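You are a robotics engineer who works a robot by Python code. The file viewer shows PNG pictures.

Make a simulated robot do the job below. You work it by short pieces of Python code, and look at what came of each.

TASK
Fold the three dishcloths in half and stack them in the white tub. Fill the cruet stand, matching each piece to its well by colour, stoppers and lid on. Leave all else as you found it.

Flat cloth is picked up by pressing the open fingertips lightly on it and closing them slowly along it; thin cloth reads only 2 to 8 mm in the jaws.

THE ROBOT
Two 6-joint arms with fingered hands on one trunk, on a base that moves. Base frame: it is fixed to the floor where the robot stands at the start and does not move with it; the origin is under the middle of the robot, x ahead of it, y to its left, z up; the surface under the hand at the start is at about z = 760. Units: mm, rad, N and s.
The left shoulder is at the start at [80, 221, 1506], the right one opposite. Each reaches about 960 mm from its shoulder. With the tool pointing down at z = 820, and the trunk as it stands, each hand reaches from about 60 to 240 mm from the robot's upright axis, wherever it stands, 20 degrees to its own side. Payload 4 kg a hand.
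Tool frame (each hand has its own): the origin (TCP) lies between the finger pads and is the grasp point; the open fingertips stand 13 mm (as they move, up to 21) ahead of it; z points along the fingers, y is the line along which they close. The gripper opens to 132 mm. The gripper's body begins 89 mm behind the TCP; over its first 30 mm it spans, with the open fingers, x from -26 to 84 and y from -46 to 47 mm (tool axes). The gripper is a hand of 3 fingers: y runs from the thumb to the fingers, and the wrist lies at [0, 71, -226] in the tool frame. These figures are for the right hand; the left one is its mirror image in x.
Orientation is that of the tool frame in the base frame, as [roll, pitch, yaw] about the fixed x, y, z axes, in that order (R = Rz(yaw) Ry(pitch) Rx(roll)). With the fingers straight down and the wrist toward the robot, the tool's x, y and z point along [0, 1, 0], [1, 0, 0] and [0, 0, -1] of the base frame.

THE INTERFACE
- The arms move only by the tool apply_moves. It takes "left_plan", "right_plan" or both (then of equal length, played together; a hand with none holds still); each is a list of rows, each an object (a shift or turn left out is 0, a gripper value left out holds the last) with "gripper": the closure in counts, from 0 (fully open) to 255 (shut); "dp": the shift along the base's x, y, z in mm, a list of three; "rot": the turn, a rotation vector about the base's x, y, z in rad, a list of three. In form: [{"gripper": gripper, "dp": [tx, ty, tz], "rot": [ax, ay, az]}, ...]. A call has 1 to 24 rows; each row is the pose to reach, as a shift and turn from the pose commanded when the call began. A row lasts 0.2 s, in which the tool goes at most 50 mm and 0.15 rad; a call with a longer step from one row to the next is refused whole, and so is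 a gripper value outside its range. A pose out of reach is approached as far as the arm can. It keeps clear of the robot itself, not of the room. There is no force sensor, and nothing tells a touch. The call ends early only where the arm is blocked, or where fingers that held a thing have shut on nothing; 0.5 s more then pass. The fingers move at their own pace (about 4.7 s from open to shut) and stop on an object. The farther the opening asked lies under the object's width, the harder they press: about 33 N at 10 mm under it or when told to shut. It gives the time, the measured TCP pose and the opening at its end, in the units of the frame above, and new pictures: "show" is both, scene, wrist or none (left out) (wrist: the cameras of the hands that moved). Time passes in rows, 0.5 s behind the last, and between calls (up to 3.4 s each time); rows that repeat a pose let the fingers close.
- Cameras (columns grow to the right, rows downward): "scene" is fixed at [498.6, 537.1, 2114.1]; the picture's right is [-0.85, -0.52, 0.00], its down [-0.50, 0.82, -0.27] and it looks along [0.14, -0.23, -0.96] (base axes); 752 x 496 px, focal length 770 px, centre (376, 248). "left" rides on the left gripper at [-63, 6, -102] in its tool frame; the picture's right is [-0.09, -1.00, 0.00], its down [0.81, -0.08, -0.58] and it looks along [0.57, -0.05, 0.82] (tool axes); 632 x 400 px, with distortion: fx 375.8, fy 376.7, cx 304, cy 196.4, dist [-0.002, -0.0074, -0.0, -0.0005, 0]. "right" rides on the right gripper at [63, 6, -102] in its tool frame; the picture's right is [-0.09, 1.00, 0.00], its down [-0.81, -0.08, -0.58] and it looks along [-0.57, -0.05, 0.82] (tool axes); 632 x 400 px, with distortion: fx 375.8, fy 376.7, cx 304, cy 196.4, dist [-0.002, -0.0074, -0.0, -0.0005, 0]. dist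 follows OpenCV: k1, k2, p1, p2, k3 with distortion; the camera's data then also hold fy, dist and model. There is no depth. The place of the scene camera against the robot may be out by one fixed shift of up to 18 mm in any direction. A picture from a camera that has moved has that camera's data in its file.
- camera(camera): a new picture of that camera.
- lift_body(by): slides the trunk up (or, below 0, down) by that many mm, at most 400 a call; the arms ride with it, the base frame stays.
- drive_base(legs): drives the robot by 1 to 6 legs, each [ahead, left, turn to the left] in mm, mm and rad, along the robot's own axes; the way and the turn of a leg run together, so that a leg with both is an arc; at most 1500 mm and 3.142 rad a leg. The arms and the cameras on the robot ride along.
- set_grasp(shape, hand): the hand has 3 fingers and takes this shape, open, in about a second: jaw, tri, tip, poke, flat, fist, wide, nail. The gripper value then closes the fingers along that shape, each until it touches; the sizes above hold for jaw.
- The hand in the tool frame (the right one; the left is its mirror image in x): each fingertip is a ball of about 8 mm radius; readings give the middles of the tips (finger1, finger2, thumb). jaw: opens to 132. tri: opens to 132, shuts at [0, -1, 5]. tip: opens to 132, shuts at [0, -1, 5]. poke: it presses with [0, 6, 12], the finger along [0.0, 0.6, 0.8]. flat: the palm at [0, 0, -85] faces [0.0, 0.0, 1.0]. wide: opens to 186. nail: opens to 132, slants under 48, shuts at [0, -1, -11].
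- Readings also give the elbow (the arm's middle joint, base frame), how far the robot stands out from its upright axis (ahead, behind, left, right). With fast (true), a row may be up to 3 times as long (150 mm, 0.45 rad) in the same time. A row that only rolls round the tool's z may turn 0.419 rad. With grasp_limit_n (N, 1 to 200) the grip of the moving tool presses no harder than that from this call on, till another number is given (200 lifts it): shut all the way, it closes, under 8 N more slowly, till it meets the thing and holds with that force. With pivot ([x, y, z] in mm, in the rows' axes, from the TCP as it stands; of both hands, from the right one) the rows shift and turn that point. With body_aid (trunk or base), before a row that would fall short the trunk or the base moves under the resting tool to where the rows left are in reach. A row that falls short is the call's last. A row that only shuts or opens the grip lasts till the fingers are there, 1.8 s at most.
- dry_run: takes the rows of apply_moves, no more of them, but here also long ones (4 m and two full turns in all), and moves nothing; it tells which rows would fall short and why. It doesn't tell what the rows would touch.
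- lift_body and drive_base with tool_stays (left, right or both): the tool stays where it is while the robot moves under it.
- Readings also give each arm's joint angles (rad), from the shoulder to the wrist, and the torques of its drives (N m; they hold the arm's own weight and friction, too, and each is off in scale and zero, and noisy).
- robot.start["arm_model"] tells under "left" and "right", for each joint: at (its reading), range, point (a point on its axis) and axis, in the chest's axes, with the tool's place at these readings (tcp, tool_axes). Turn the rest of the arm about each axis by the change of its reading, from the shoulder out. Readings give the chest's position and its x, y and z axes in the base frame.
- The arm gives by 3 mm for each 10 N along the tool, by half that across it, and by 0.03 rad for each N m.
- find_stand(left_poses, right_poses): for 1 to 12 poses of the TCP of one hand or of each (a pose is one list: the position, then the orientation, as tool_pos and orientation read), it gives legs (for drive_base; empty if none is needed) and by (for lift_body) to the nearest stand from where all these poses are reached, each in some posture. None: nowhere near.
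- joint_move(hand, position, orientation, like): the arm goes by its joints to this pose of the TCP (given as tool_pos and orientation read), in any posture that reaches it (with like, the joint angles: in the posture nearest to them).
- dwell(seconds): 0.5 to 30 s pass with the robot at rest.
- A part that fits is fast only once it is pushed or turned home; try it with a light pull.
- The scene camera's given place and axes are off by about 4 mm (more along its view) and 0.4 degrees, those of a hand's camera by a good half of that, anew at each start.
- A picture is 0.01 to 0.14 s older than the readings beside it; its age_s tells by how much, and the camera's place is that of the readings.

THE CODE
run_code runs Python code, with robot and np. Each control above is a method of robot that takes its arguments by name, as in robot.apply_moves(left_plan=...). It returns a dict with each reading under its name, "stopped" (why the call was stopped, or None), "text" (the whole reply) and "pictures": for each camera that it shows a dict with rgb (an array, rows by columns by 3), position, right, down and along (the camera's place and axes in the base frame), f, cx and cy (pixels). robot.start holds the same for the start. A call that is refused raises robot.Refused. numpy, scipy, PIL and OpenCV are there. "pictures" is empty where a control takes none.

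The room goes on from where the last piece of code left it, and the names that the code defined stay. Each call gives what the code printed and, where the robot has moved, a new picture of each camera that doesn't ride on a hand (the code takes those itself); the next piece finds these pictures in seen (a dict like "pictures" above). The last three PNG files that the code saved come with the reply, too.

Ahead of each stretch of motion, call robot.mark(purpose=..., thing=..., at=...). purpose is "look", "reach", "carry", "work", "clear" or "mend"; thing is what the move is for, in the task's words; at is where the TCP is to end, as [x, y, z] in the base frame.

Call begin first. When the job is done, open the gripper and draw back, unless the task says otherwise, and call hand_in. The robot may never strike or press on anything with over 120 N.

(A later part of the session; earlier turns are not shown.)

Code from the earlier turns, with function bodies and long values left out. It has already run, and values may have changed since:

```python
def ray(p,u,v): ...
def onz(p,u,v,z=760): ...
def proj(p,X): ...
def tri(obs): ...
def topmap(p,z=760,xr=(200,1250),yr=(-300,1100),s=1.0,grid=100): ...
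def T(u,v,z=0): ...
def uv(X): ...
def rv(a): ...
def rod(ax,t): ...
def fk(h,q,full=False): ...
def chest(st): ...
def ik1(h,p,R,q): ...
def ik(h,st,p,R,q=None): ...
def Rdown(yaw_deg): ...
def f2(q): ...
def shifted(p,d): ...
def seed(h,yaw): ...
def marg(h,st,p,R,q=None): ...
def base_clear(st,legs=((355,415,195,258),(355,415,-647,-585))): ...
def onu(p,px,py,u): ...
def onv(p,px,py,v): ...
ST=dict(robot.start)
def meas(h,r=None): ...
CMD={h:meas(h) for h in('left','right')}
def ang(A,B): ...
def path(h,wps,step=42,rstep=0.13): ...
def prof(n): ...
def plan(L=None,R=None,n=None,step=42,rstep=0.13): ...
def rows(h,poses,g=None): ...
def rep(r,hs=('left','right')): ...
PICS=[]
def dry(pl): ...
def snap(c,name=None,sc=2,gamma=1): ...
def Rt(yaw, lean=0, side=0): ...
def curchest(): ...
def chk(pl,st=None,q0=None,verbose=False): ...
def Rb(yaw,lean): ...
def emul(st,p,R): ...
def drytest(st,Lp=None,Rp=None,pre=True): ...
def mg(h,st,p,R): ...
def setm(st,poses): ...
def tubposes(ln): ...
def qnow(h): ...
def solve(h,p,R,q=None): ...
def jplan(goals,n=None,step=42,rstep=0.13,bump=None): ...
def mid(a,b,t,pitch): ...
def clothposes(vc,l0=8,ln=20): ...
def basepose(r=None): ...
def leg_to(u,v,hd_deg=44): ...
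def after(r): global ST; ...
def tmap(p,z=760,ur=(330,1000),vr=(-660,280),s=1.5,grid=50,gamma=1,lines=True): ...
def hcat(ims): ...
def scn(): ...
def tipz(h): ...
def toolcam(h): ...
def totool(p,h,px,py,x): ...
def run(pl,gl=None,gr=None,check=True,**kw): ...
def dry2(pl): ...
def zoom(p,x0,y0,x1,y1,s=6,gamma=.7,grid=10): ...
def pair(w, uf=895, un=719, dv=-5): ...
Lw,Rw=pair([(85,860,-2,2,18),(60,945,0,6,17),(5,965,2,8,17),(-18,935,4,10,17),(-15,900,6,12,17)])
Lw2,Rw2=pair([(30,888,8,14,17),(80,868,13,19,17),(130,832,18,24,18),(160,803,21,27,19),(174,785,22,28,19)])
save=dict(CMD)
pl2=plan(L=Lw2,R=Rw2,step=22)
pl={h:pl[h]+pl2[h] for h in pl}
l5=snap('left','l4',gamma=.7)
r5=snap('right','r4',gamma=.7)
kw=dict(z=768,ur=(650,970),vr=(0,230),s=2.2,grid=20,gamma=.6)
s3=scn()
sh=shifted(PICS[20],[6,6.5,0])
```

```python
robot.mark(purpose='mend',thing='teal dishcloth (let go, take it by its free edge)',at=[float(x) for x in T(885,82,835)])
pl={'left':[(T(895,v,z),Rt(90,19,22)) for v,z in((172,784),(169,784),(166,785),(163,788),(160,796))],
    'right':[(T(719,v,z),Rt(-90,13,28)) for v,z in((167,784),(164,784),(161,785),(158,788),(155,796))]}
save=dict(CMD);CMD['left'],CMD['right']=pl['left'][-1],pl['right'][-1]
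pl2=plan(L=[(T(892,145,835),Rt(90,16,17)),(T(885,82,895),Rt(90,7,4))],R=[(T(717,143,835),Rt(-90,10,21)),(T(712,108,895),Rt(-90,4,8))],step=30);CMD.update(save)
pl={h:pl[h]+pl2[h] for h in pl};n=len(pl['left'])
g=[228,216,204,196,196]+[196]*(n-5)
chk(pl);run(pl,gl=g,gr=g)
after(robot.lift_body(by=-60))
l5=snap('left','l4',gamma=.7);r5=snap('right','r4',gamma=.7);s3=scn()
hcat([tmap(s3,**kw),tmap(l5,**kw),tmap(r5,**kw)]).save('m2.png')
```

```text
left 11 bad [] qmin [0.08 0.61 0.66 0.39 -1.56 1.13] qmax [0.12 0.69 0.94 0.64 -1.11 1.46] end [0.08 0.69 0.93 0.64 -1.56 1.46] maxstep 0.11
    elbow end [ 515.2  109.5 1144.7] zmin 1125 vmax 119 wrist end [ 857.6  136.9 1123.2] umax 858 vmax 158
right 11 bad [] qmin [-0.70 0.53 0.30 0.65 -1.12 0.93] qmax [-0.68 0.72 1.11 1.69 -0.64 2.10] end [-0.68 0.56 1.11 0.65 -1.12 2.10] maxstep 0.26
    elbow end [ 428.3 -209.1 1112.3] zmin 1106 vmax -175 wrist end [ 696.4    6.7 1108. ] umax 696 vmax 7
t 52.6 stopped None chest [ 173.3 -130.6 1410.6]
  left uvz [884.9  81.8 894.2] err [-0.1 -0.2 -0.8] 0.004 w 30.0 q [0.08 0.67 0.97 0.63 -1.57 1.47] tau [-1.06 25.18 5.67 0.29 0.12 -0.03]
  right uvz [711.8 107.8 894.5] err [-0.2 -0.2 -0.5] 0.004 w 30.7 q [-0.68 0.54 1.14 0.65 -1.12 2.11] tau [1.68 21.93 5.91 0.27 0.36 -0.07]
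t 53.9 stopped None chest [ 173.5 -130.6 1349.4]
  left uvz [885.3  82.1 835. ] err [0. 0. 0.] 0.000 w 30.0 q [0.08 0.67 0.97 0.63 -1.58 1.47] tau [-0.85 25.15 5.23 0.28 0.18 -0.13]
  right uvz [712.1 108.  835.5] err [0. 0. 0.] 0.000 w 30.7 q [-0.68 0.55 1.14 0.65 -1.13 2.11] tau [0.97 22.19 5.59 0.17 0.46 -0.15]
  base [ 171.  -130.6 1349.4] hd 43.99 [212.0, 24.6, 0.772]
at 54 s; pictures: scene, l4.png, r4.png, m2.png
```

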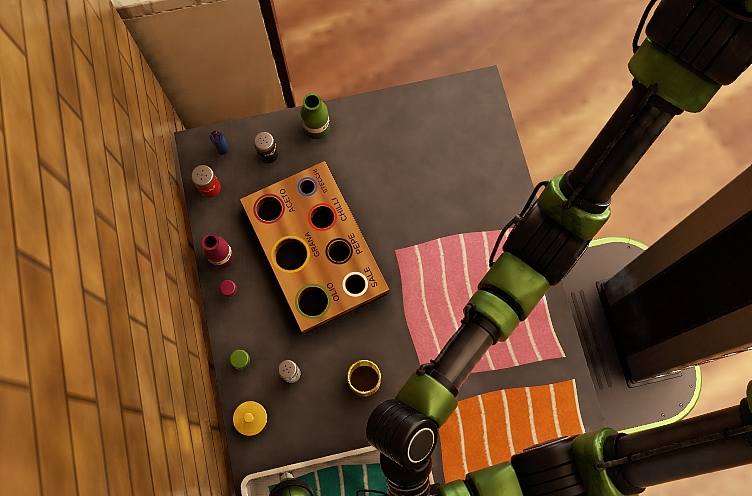

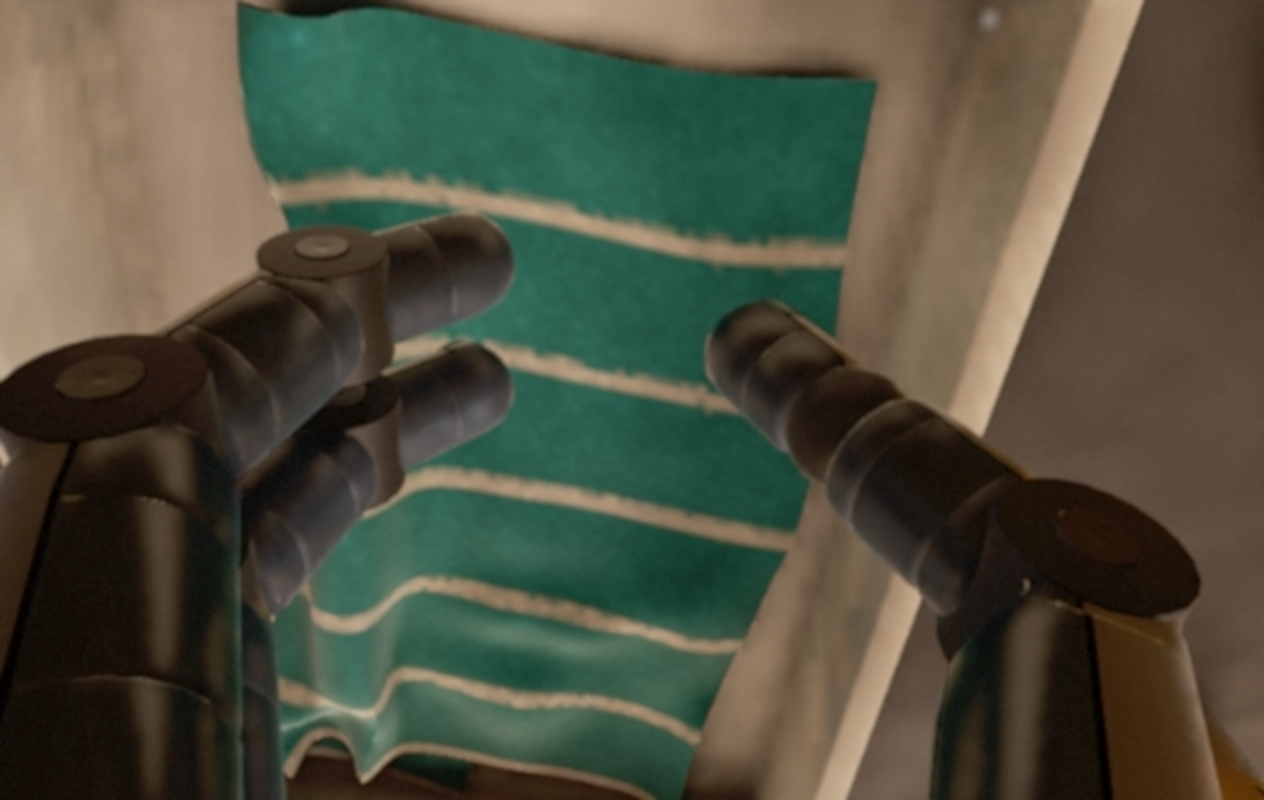

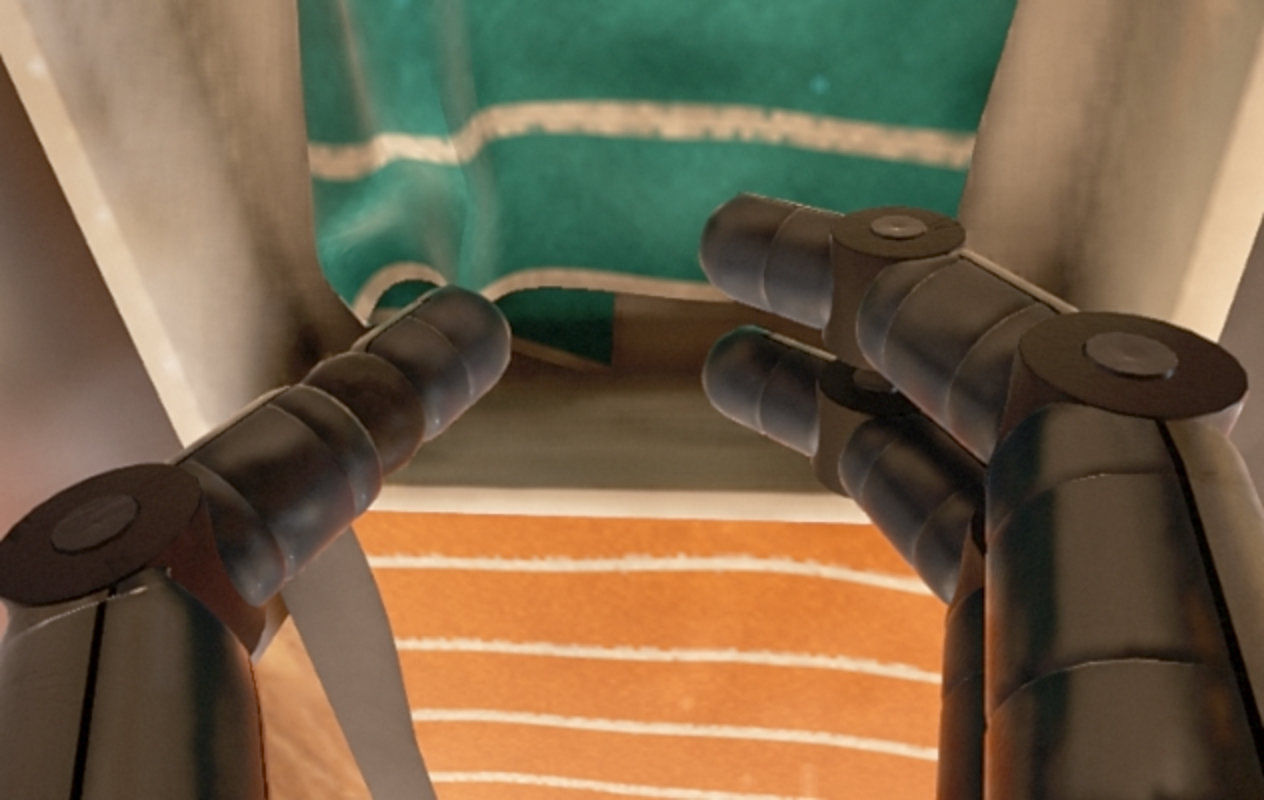

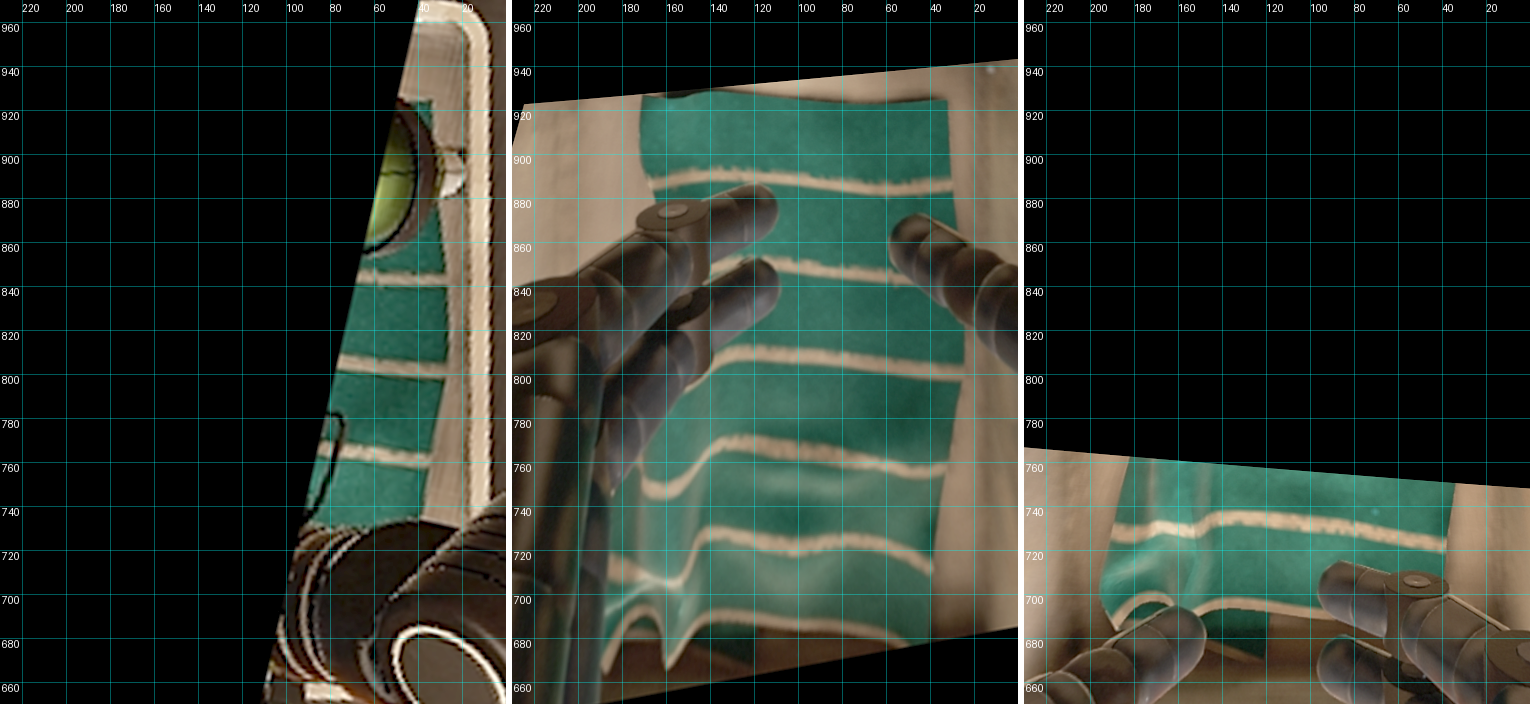

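```python
print('L thumb outer',[totool(l5,'left',a,b,x) for a,b,x in((400,155,-3),(425,178,-5),(452,200,-7),(480,218,-8),(520,240,-10),(560,248,-11),(600,290,-11))])
print('R finger outer',[totool(r5,'right',a,b,x) for a,b,x in((425,105,18),(482,120,21),(510,142,20),(545,158,21),(590,160,22),(624,190,22))])
print('rim inner',uv(onz(l5,505,150,812)),uv(onz(l5,550,10,812)),uv(onz(r5,600,125,812)),'outer',uv(onz(l5,520,150,812)),uv(onz(l5,570,5,812)))
print('left rim inner',uv(onz(r5,80,160,812)),'outer',uv(onz(r5,65,165,812)),'near',uv(onz(r5,300,245,812)),uv(onz(r5,300,258,812)))
for z in(764,766,768): print(z,uv(onz(l5,421,127,z)),uv(onz(l5,437,40,z)),uv(onz(r5,485,76,z)),uv(onz(l5,348,370,z)))
print(uv(tri([(l5,369,324),(s3,0,0)][:1]+[(r5,505,5)])[0]))
print('stripe5 end',uv(tri([(l5,349,369),(r5,485,76)])[0]),tri([(l5,349,369),(r5,485,76)])[1])
```

```text
L thumb outer [array([ -3. , -33.3,  13.8]), array([ -5. , -37. ,  -3.9]), array([ -7. , -40.3, -17.9]), array([ -8. , -44.5, -26.7]), array([-10. , -49.4, -36.8]), array([-11. , -56.9, -39.9]), array([-11. , -58.3, -52. ])]
R finger outer [array([18. , 37.9,  3.8]), array([ 21. ,  46.6, -15.7]), array([ 20. ,  49.1, -26.1]), array([ 21. ,  51.7, -35.7]), array([ 22. ,  58.1, -39.3]), array([ 22. ,  57.6, -49.6])]
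rim inner [893.7  11.1 812. ] [939.4  12.7 812. ] [716.1  13.  812. ] outer [894.3   5.9 812. ] [941.4   7.3 812. ]
left rim inner [707.4 208.6 812. ] outer [705.2 217.  812. ] near [663.7 117.6 812. ] [656.1 118.4 812. ]
764 [885.3  29.5 764. ] [924.5  31.7 764. ] [720.8  37.4 764. ] [705.9  38.7 764. ]
766 [885.9  30.  766. ] [924.7  32.3 766. ] [721.3  37.9 766. ] [708.4  39.1 766. ]
768 [886.4  30.6 768. ] [924.8  32.8 768. ] [721.8  38.5 768. ] [711.   39.6 768. ]
[747.7  31.5 759.3]
stripe5 end [724.5  41.3 777.8] [0.1, 0.1]
at 54 s; pictures: none, as the robot has not moved
```

```python
def level(h,lean,yaw=None,bias=0.,tips=None):
    # side tilt that puts the thumb tip `bias` mm below the lower finger tip
    yaw=yaw if yaw is not None else (90 if h=='left' else -90)
    t=np.array(ST[h+'_fingertips']) if tips is None else np.array(tips)
    ss=np.linspace(-10,10,201);d=[(lambda z:z[:2].min()-z[2])((Rt(yaw,lean,s)@t.T)[2])-bias for s in ss]
    s=ss[np.argmin(np.abs(d))];R=Rt(yaw,lean,s);return R,float((R@t.T)[2].min()),s
print(ST['left_fingertips'],ST['right_fingertips'])
RL,dl,s_=level('left',3);RR_,dr,s2_=level('right',2);print(dl,s_,dr,s2_)
zc_=773.0
pl=plan(L=[(T(890,78,zc_-dl),RL)],R=[(T(720,86,zc_-dr),RR_)],n=6)
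run(pl);print(tipz('left'),tipz('right'))
```

```text
[[-11.6, 23.8, 5.3], [12.3, 23.4, 4.9], [0.3, -25.1, 4.8]] [[12.1, 22.6, 4.7], [-11.2, 22.8, 6.0], [-0.1, -23.9, 4.2]]
-5.2027829287066965 0.9000000000000004 -5.322112035955025 -2.6999999999999993
t 55.6 stopped None chest [ 171.9 -130.9 1349.9]
  left uvz [891.3  77.8 779.3] err [ 1.3 -0.2  1.1] 0.005 w 30.3 q [0.09 0.87 0.42 0.70 -1.37 1.28] tau [-0.07 23.92 3.82 -0.06 0.07 -0.09]
  right uvz [720.   87.  780.8] err [-0.   1.   2.5] 0.010 w 31.1 q [-0.69 0.65 0.85 0.54 -1.08 2.09] tau [2.57 18.39 3.20 -0.37 0.05 -0.21]
[[903.2 101.6 775.1]
 [879.4 101.3 774.1]
 [891.6  53.1 774.7]] [[732.2  64.2 777.5]
 [709.   63.9 775.3]
 [720.1 110.7 775.6]]
at 56 s; pictures: scene
```

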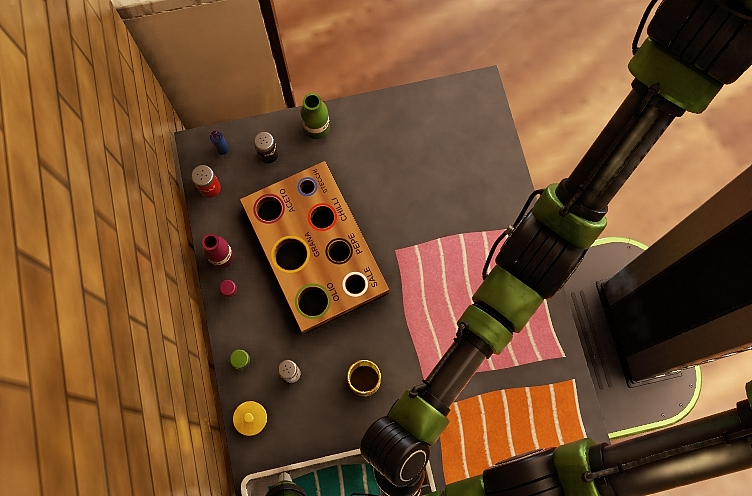

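```python
zl=zc_-dl;zr=zc_-dr+1
pl={'left':[(T(890,v,zl+d),RL) for v,d in((84,0),(94,0),(104,0),(111,0),(112,5),(111,12),(104,14))],
    'right':[(T(720,v,zr+d),RR_) for v,d in((91,0),(99,0),(107,0),(112,0),(113,5),(112,12),(105,14))]}
run(pl)
l5=snap('left','l4',gamma=.7);r5=snap('right','r4',gamma=.7);s3=scn()
kw['z']=767
hcat([tmap(s3,**kw),tmap(l5,**kw),tmap(r5,**kw)]).save('m2.png')
```

```text
t 58.4 stopped None chest [ 173.5 -130.3 1350.2]
  left uvz [889.3 104.  791.6] err [-0.7 -0.  -0.6] 0.004 w 30.0 q [0.13 0.83 0.55 0.69 -1.46 1.31] tau [-0.74 25.80 5.61 0.27 -0.09 -0.03]
  right uvz [720.2 104.6 792.8] err [ 0.2 -0.4 -0.5] 0.004 w 31.1 q [-0.71 0.69 0.81 0.52 -1.07 2.12] tau [1.39 24.55 5.73 0.09 0.32 -0.10]
at 58 s; pictures: scene, l4.png, r4.png, m2.png
```

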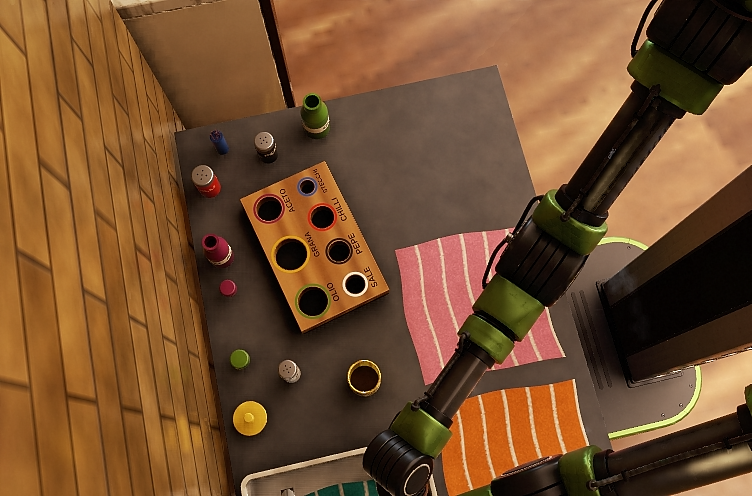

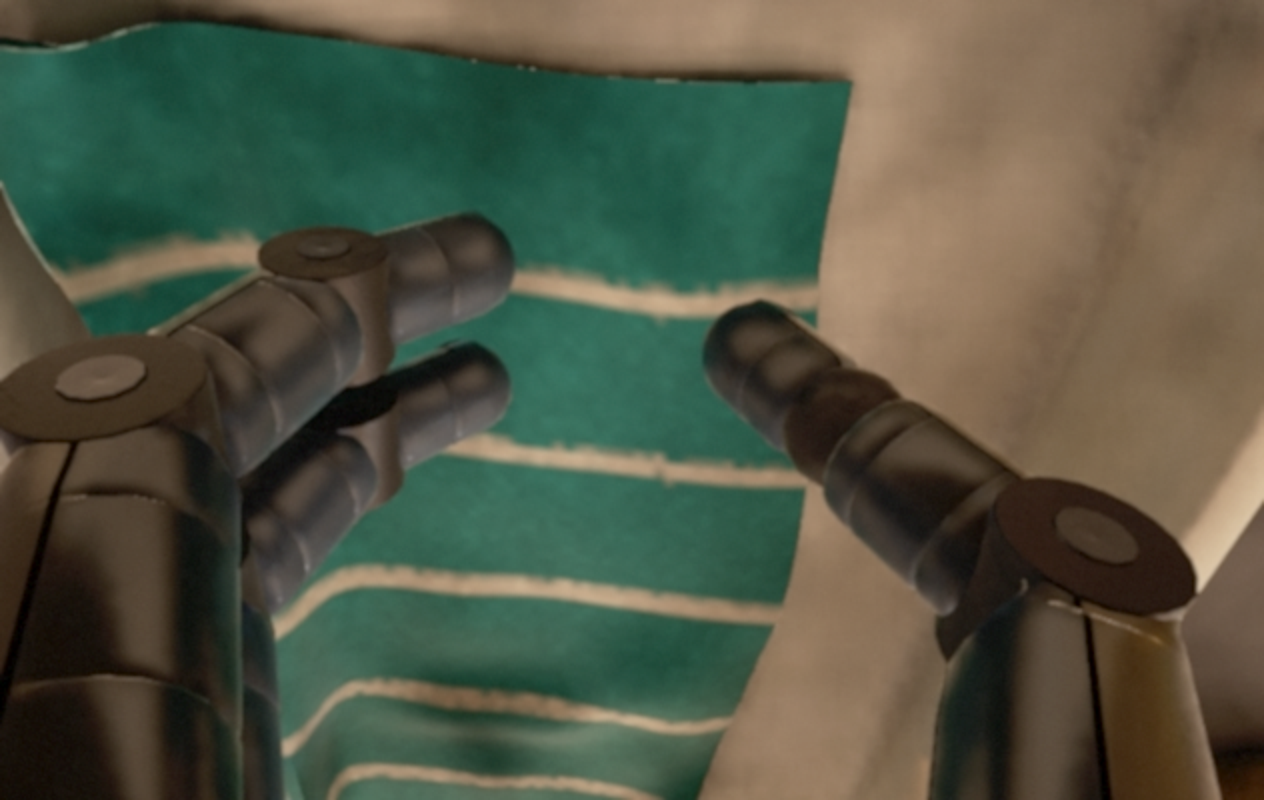

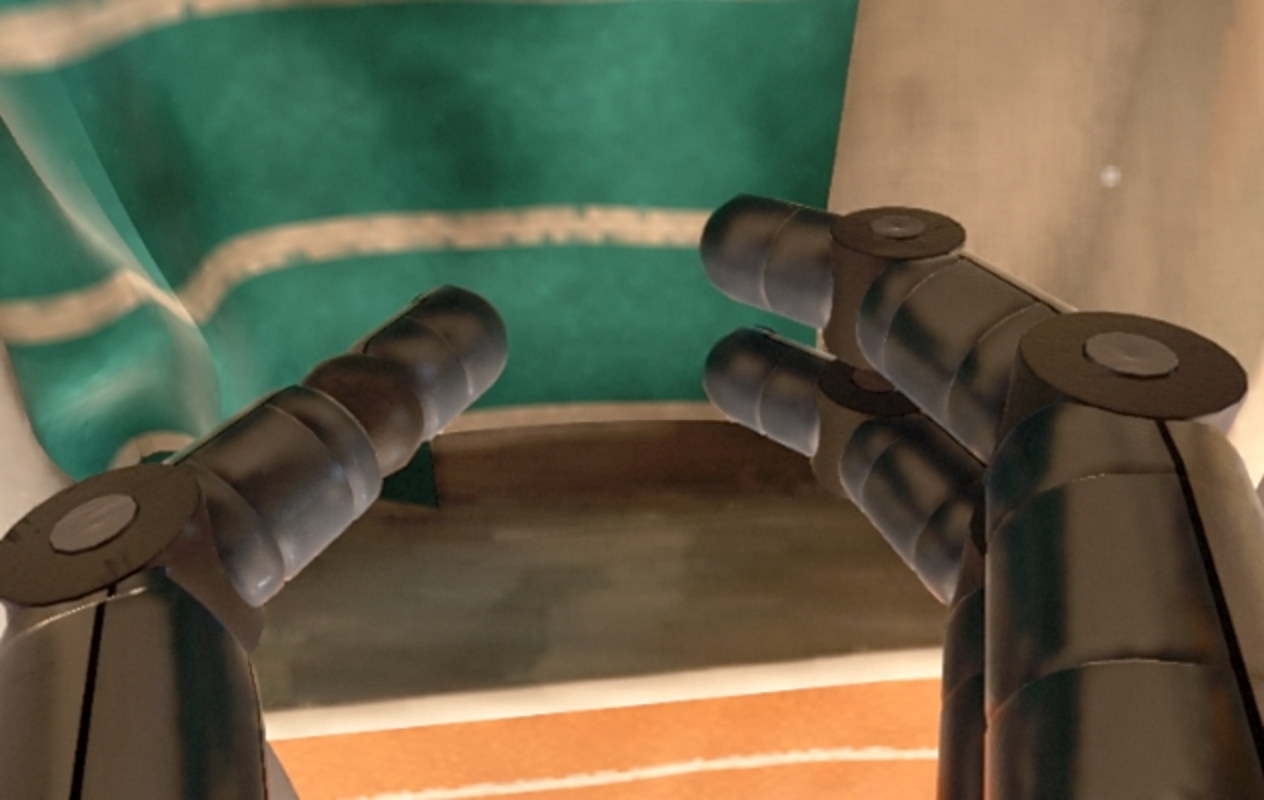

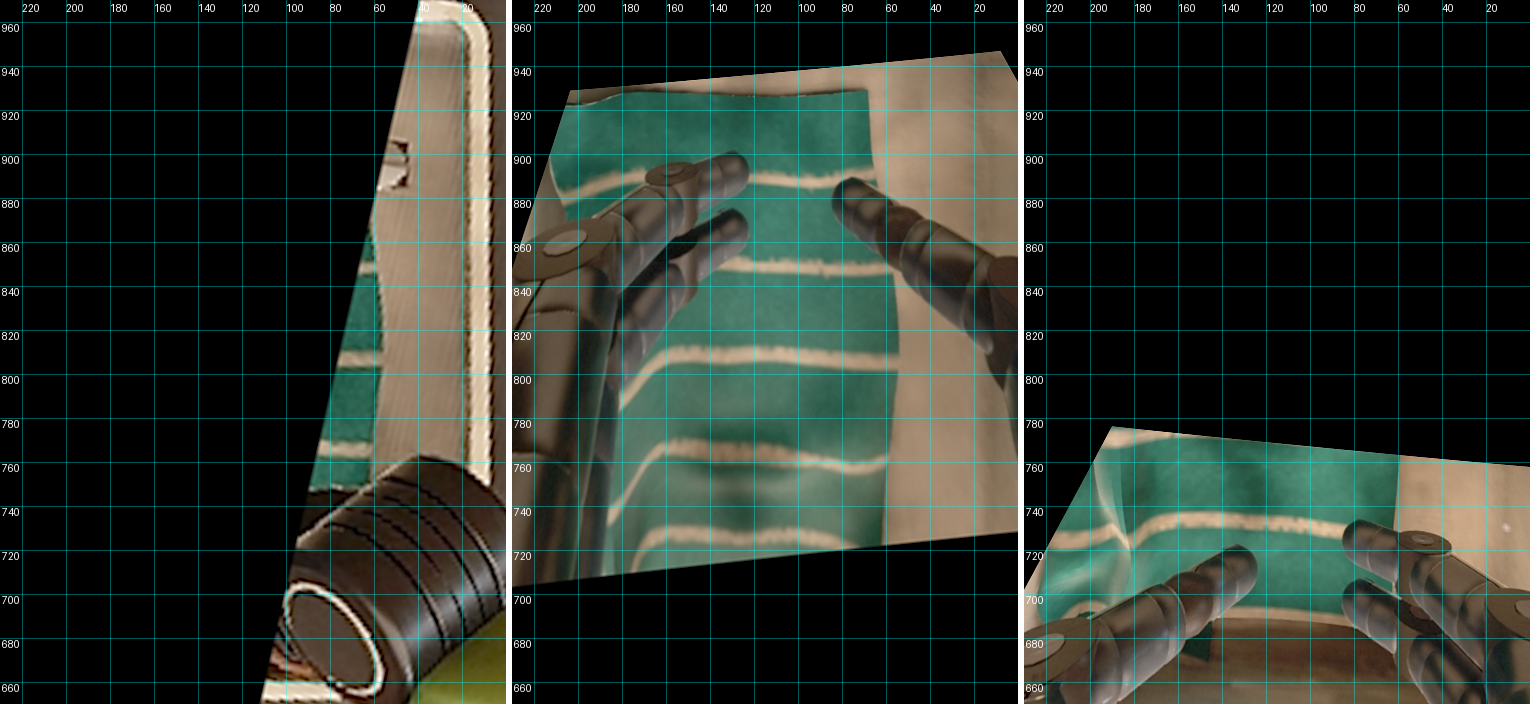

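```python
robot.mark(purpose='mend',thing='teal dishcloth (pinch its free edge)',at=[float(x) for x in T(896,91,778)])
RL=Rt(90,3,1.6);RR_=Rt(-90,2,-3.2)
pl={'left':[(T(u,v,z),RL) for u,v,z in((892,97,790),(895,92,786),(896,91,781),(896,91,777.3))],
    'right':[(T(720,v,z),RR_) for v,z in((95,791),(88,786),(86,781),(86,777.6))]}
run(pl,gl=205,gr=205);print(tipz('left'),tipz('right'))
n=6;pl={h:[CMD[h]]*n for h in CMD}
try: run(pl,gl=255,gr=255)
except RuntimeError: pass
print(tipz('left'),tipz('right'))
l5=snap('left','l4',gamma=.7);r5=snap('right','r4',gamma=.7)
```

```text
t 59.6 stopped None chest [ 172.  -130.8 1350.8]
  left uvz [894.8  91.1 779. ] err [-1.2  0.1  1.7] 0.007 w 27.4 q [0.10 0.95 0.26 0.70 -1.31 1.22] tau [-0.99 23.83 4.02 -0.14 -0.16 0.06]
  right uvz [720.5  86.5 780.6] err [0.5 0.5 3. ] 0.008 w 25.2 q [-0.69 0.66 0.83 0.53 -1.08 2.09] tau [2.22 18.62 2.77 -0.23 -0.02 -0.10]
[[906.9 111.7 776.2]
 [883.9 113.1 773.9]
 [895.   69.5 774.5]] [[732.1  66.  777. ]
 [708.7  65.4 775. ]
 [720.5 107.1 775.6]]
t 65.7 stopped None chest [ 173.1 -130.6 1350.5]
  left uvz [895.4  90.9 778.3] err [-0.6 -0.1  1. ] 0.006 w 0.0 q [0.10 0.95 0.26 0.69 -1.31 1.22] tau [-1.04 24.77 4.12 0.11 -0.01 -0.05]
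  right uvz [719.8  85.3 777. ] err [-0.2 -0.7 -0.6] 0.003 w 0.0 q [-0.69 0.65 0.83 0.53 -1.07 2.09] tau [1.22 23.49 5.61 0.12 0.29 -0.11]
[[907.7  94.3 774.7]
 [884.   93.8 773. ]
 [895.8  84.4 775.3]] [[732.   92.6 776.8]
 [707.9  92.6 775.5]
 [719.9  80.3 779.9]]
at 67 s; pictures: scene, l4.png, r4.png
```

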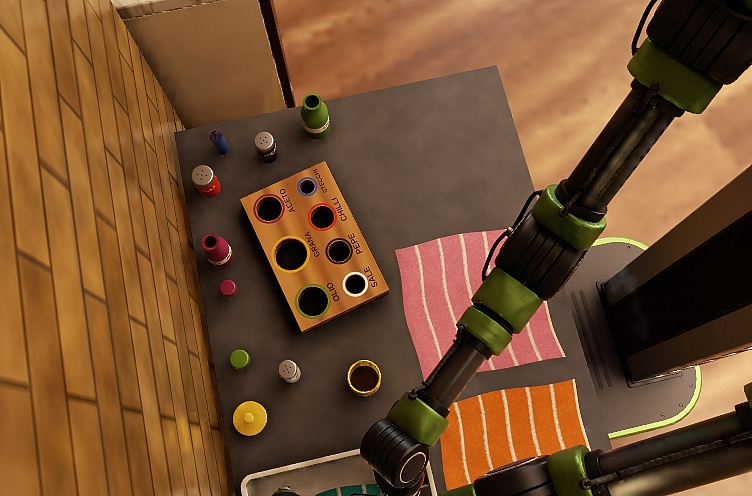

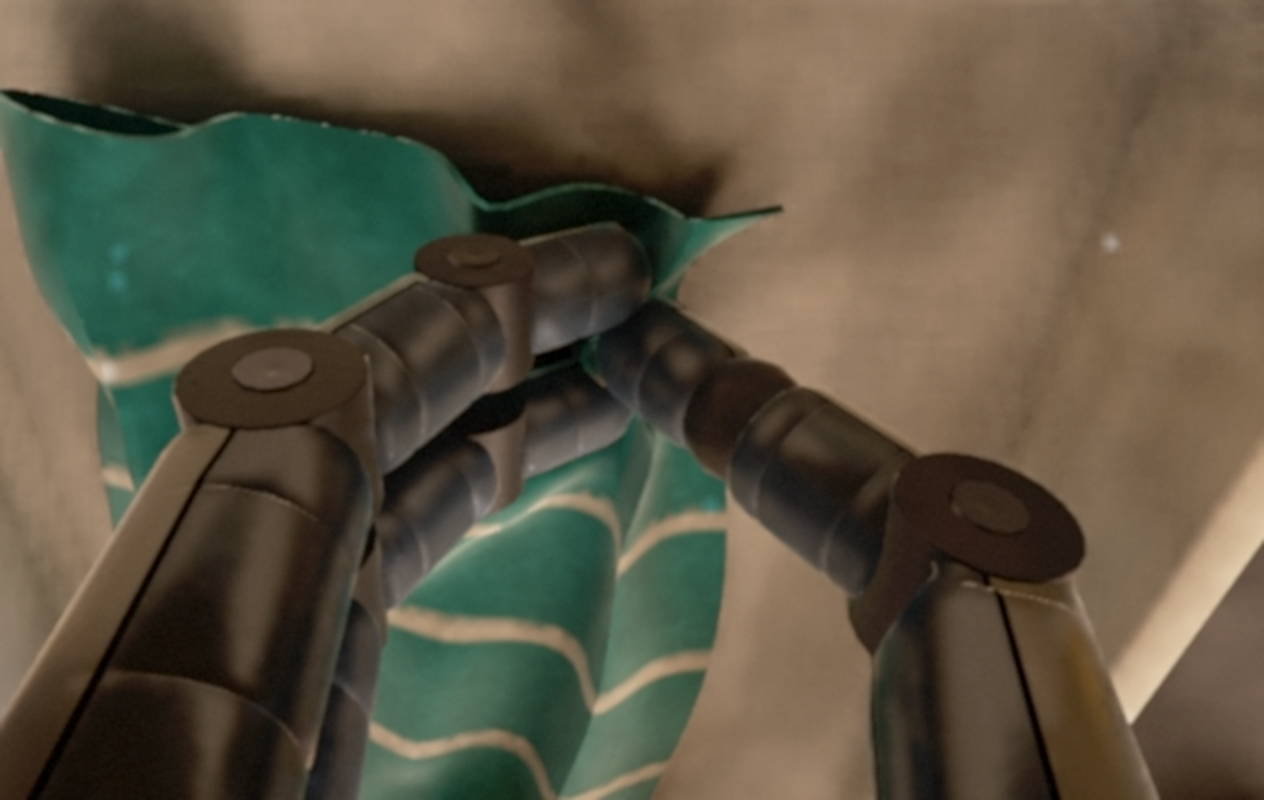

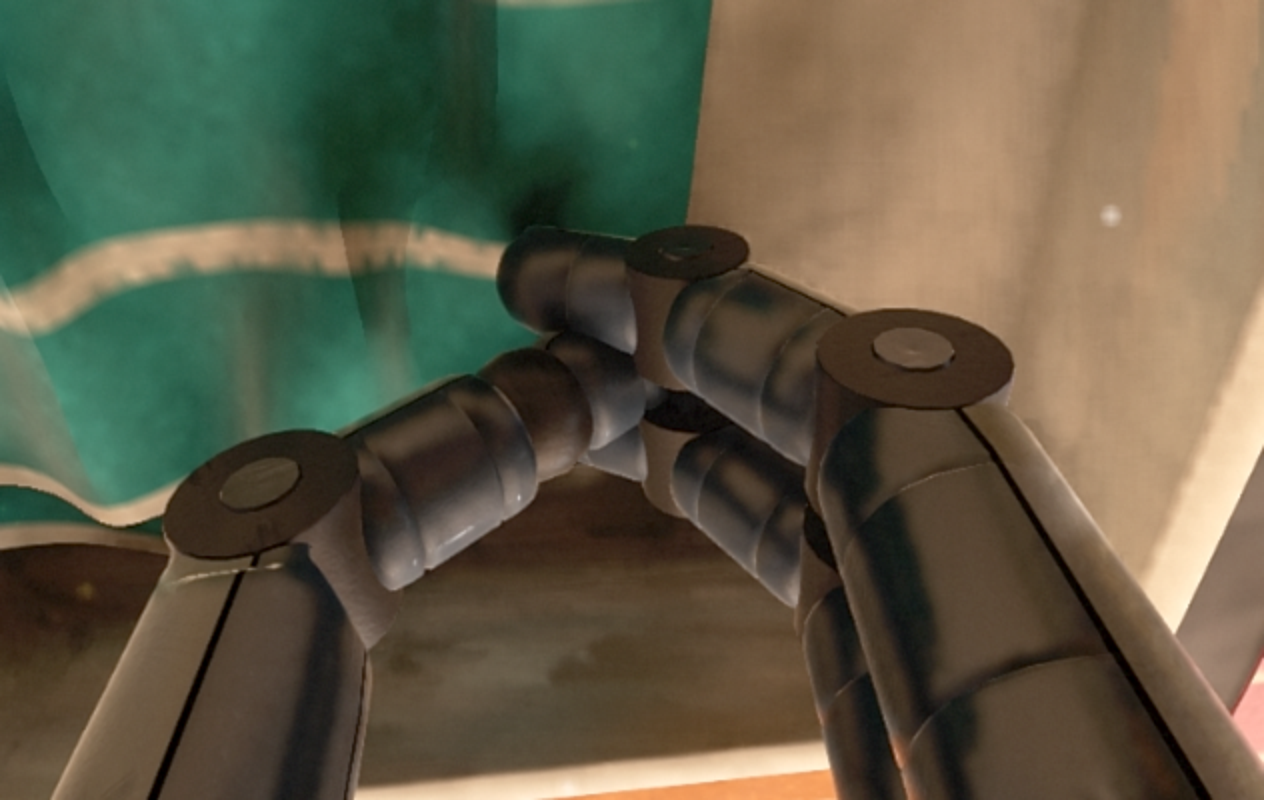

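```python
print('edge',uv(onz(r5,346,105,767)),uv(onz(r5,355,5,767)))
ve=uv(onz(r5,344,125,767))[1];print(ve)
RR_=Rt(-90,0,-1)
n=7
pl={'left':[(T(896,91,z),Rt(90,6,1.6)) for z in(781,786,791,794,795,795,795)],
    'right':[(T(720,v,z),RR_) for v,z in zip(np.linspace(86,ve+15,n),(782,787,790,790.5,791,791.5,792))]}
run(pl,gr=195);print(tipz('left'),tipz('right'),ST['right_fingertips'])
l5=snap('left','l4',gamma=.7);r5=snap('right','r4',gamma=.7);s3=scn()
hcat([tmap(s3,**kw),tmap(l5,**kw),tmap(r5,**kw)]).save('m2.png')
```

```text
edge [737.3  69.4 767. ] [765.5  66.  767. ]
70.28943940691231
t 72.0 stopped None chest [ 173.5 -130.4 1350.5]
  left uvz [894.9  91.  793.9] err [-1.1  0.  -1.1] 0.002 w 0.0 q [0.11 0.78 0.65 0.68 -1.45 1.33] tau [-1.04 26.43 5.35 0.30 0.07 -0.10]
  right uvz [719.6  85.  790.7] err [-0.4 -0.3 -1.3] 0.005 w 30.7 q [-0.67 0.65 0.88 0.57 -1.13 2.09] tau [1.60 22.91 5.77 0.13 0.25 -0.06]
[[907.3  94.5 790.9]
 [883.7  93.9 788.1]
 [895.   84.4 791. ]] [[731.1  61.9 785.9]
 [707.5  62.3 786.6]
 [719.7 108.5 786.4]] [[11.5, 23.0, 5.3], [-12.1, 22.6, 4.5], [0.1, -23.6, 3.8]]
at 72 s; pictures: scene, l4.png, r4.png, m2.png
```

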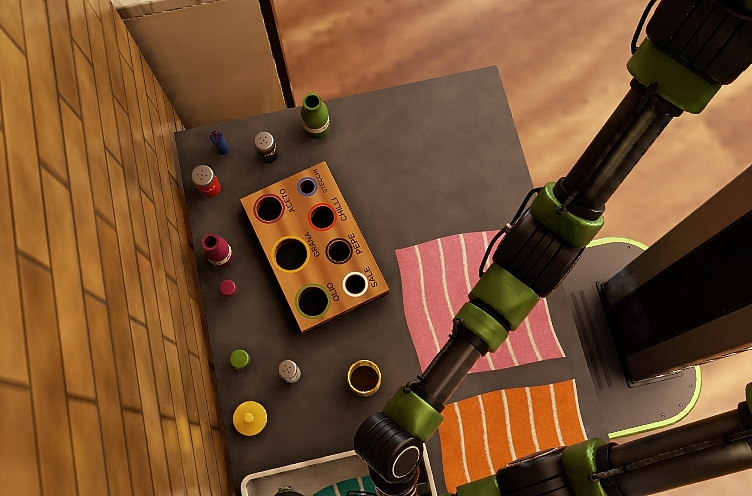

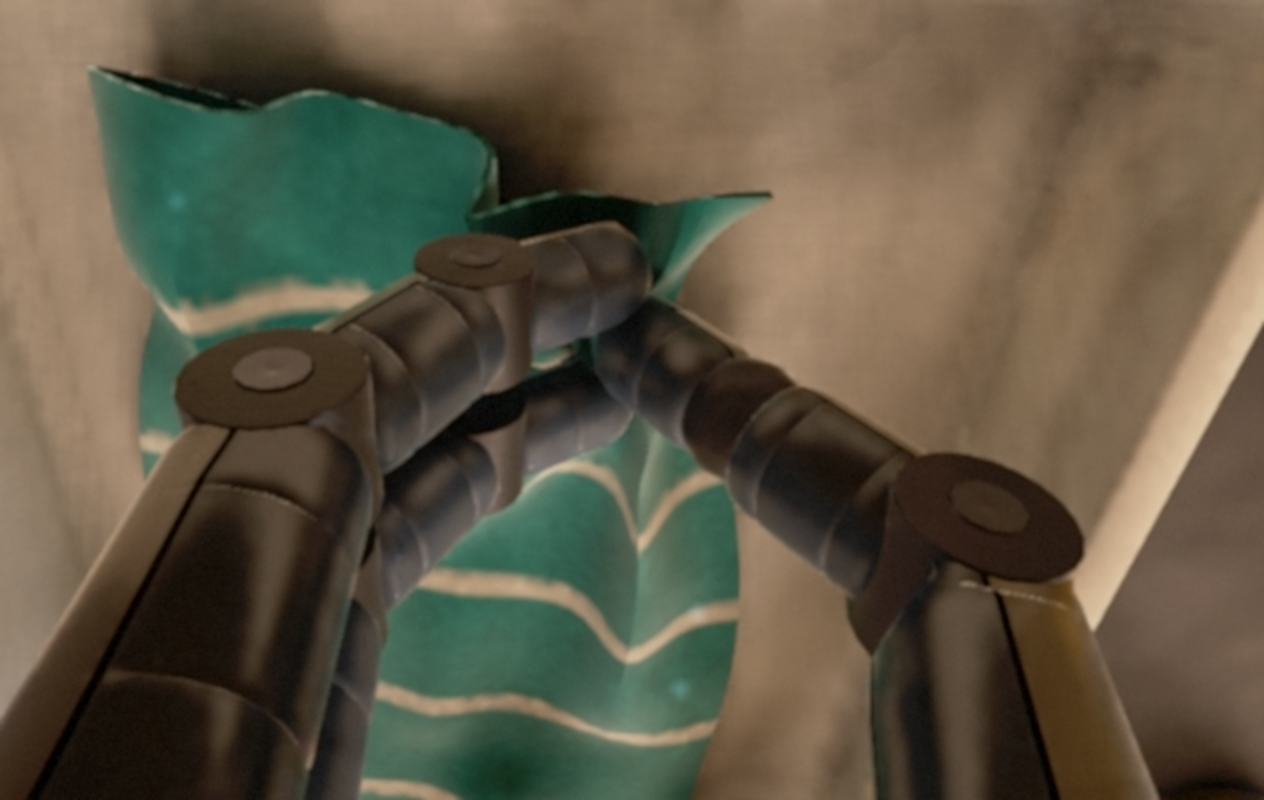

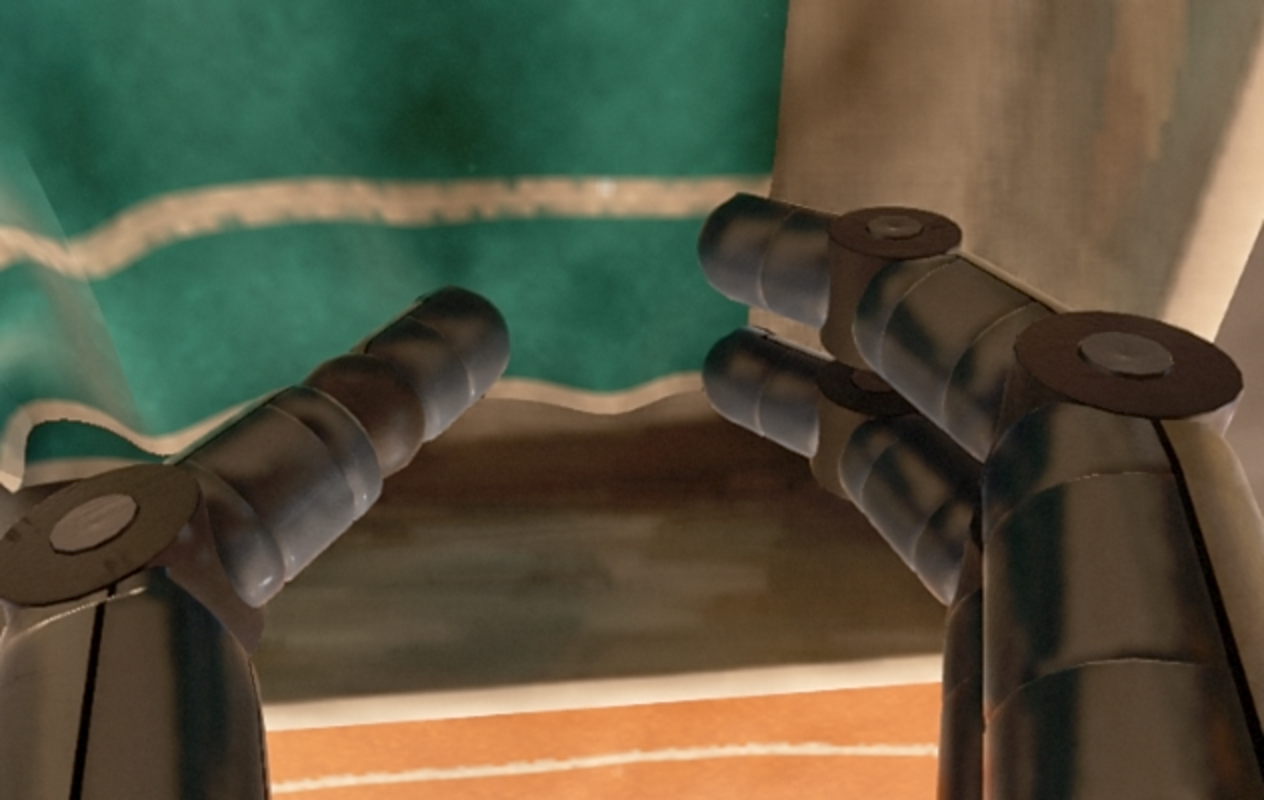

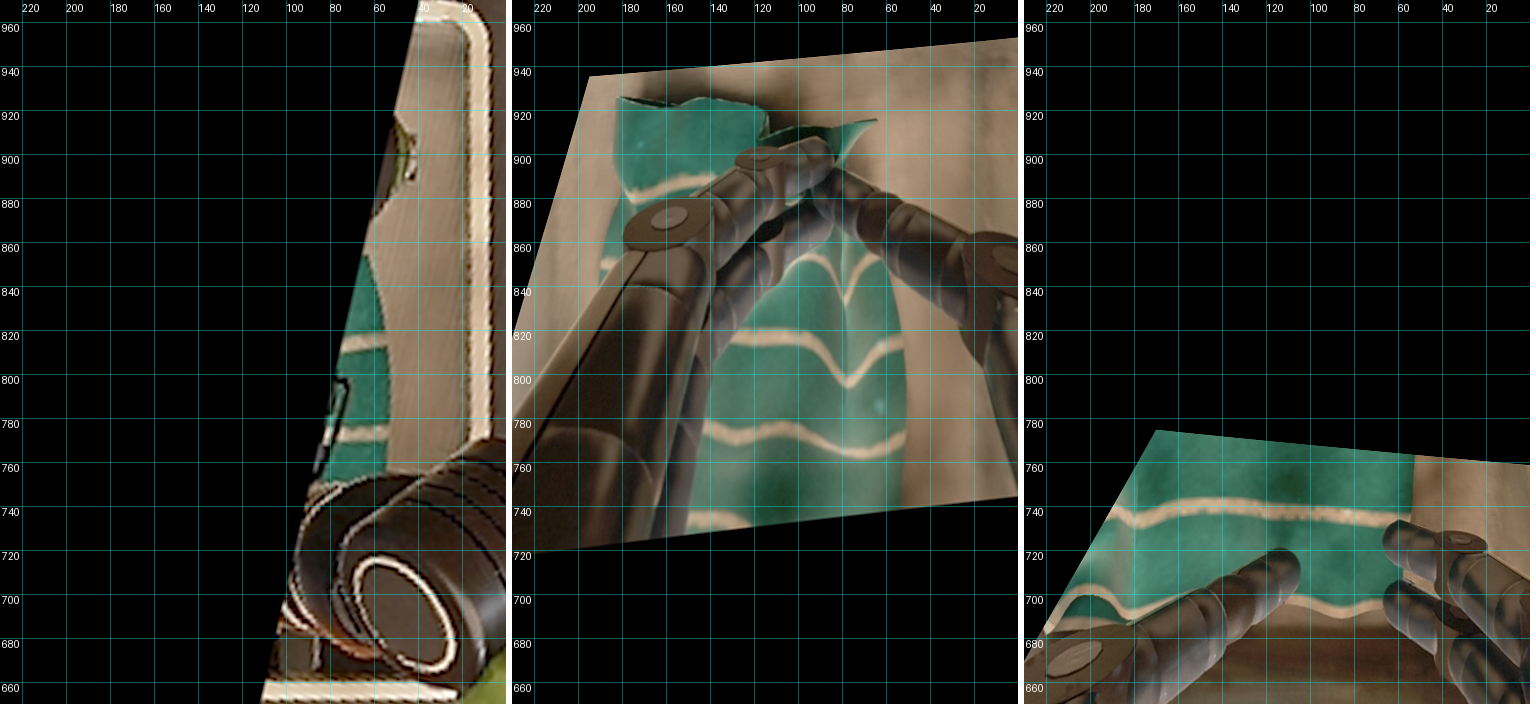

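```python
pl={'right':[(T(u,v,z),Rt(-90,0,-1.4)) for u,v,z in((722,76,789),(724,72,784),(724,72,779.5),(724,72,777.6))]}
run(pl);print(tipz('right'))
ss=[-1.6,-2,-2.6,-3.2,-3.8,-4.2,-4.5,-4.6];zz=np.linspace(777.4,776.4,8)
pl={'right':[(T(724,72,z),Rt(-90,0,s)) for s,z in zip(ss,zz)]}
try: run(pl,gr=[206,217,228,255,255,255,255,255])
except RuntimeError: pass
print(tipz('right'))
r5=snap('right','r4',gamma=.7)
```

```text
t 73.6 stopped None chest [ 172.8 -130.7 1350.6]
  right uvz [724.3  72.5 779.6] err [0.3 0.5 2. ] 0.010 w 30.0 q [-0.65 0.64 0.86 0.59 -1.11 2.05] tau [2.26 19.54 3.88 -0.22 0.18 -0.13]
[[735.8  49.5 774.7]
 [712.2  49.9 775.4]
 [724.4  96.1 775.4]]
t 75.7 stopped None chest [ 173.4 -130.6 1350.5]
  right uvz [724.3  72.  775.7] err [ 0.3 -0.  -0.7] 0.005 w 10.4 q [-0.67 0.67 0.80 0.54 -1.11 2.08] tau [1.28 22.93 5.01 0.08 0.15 -0.13]
[[736.5  65.5 774.4]
 [712.4  66.2 774.7]
 [724.1  76.2 776.5]]
at 76 s; pictures: scene, r4.png
```

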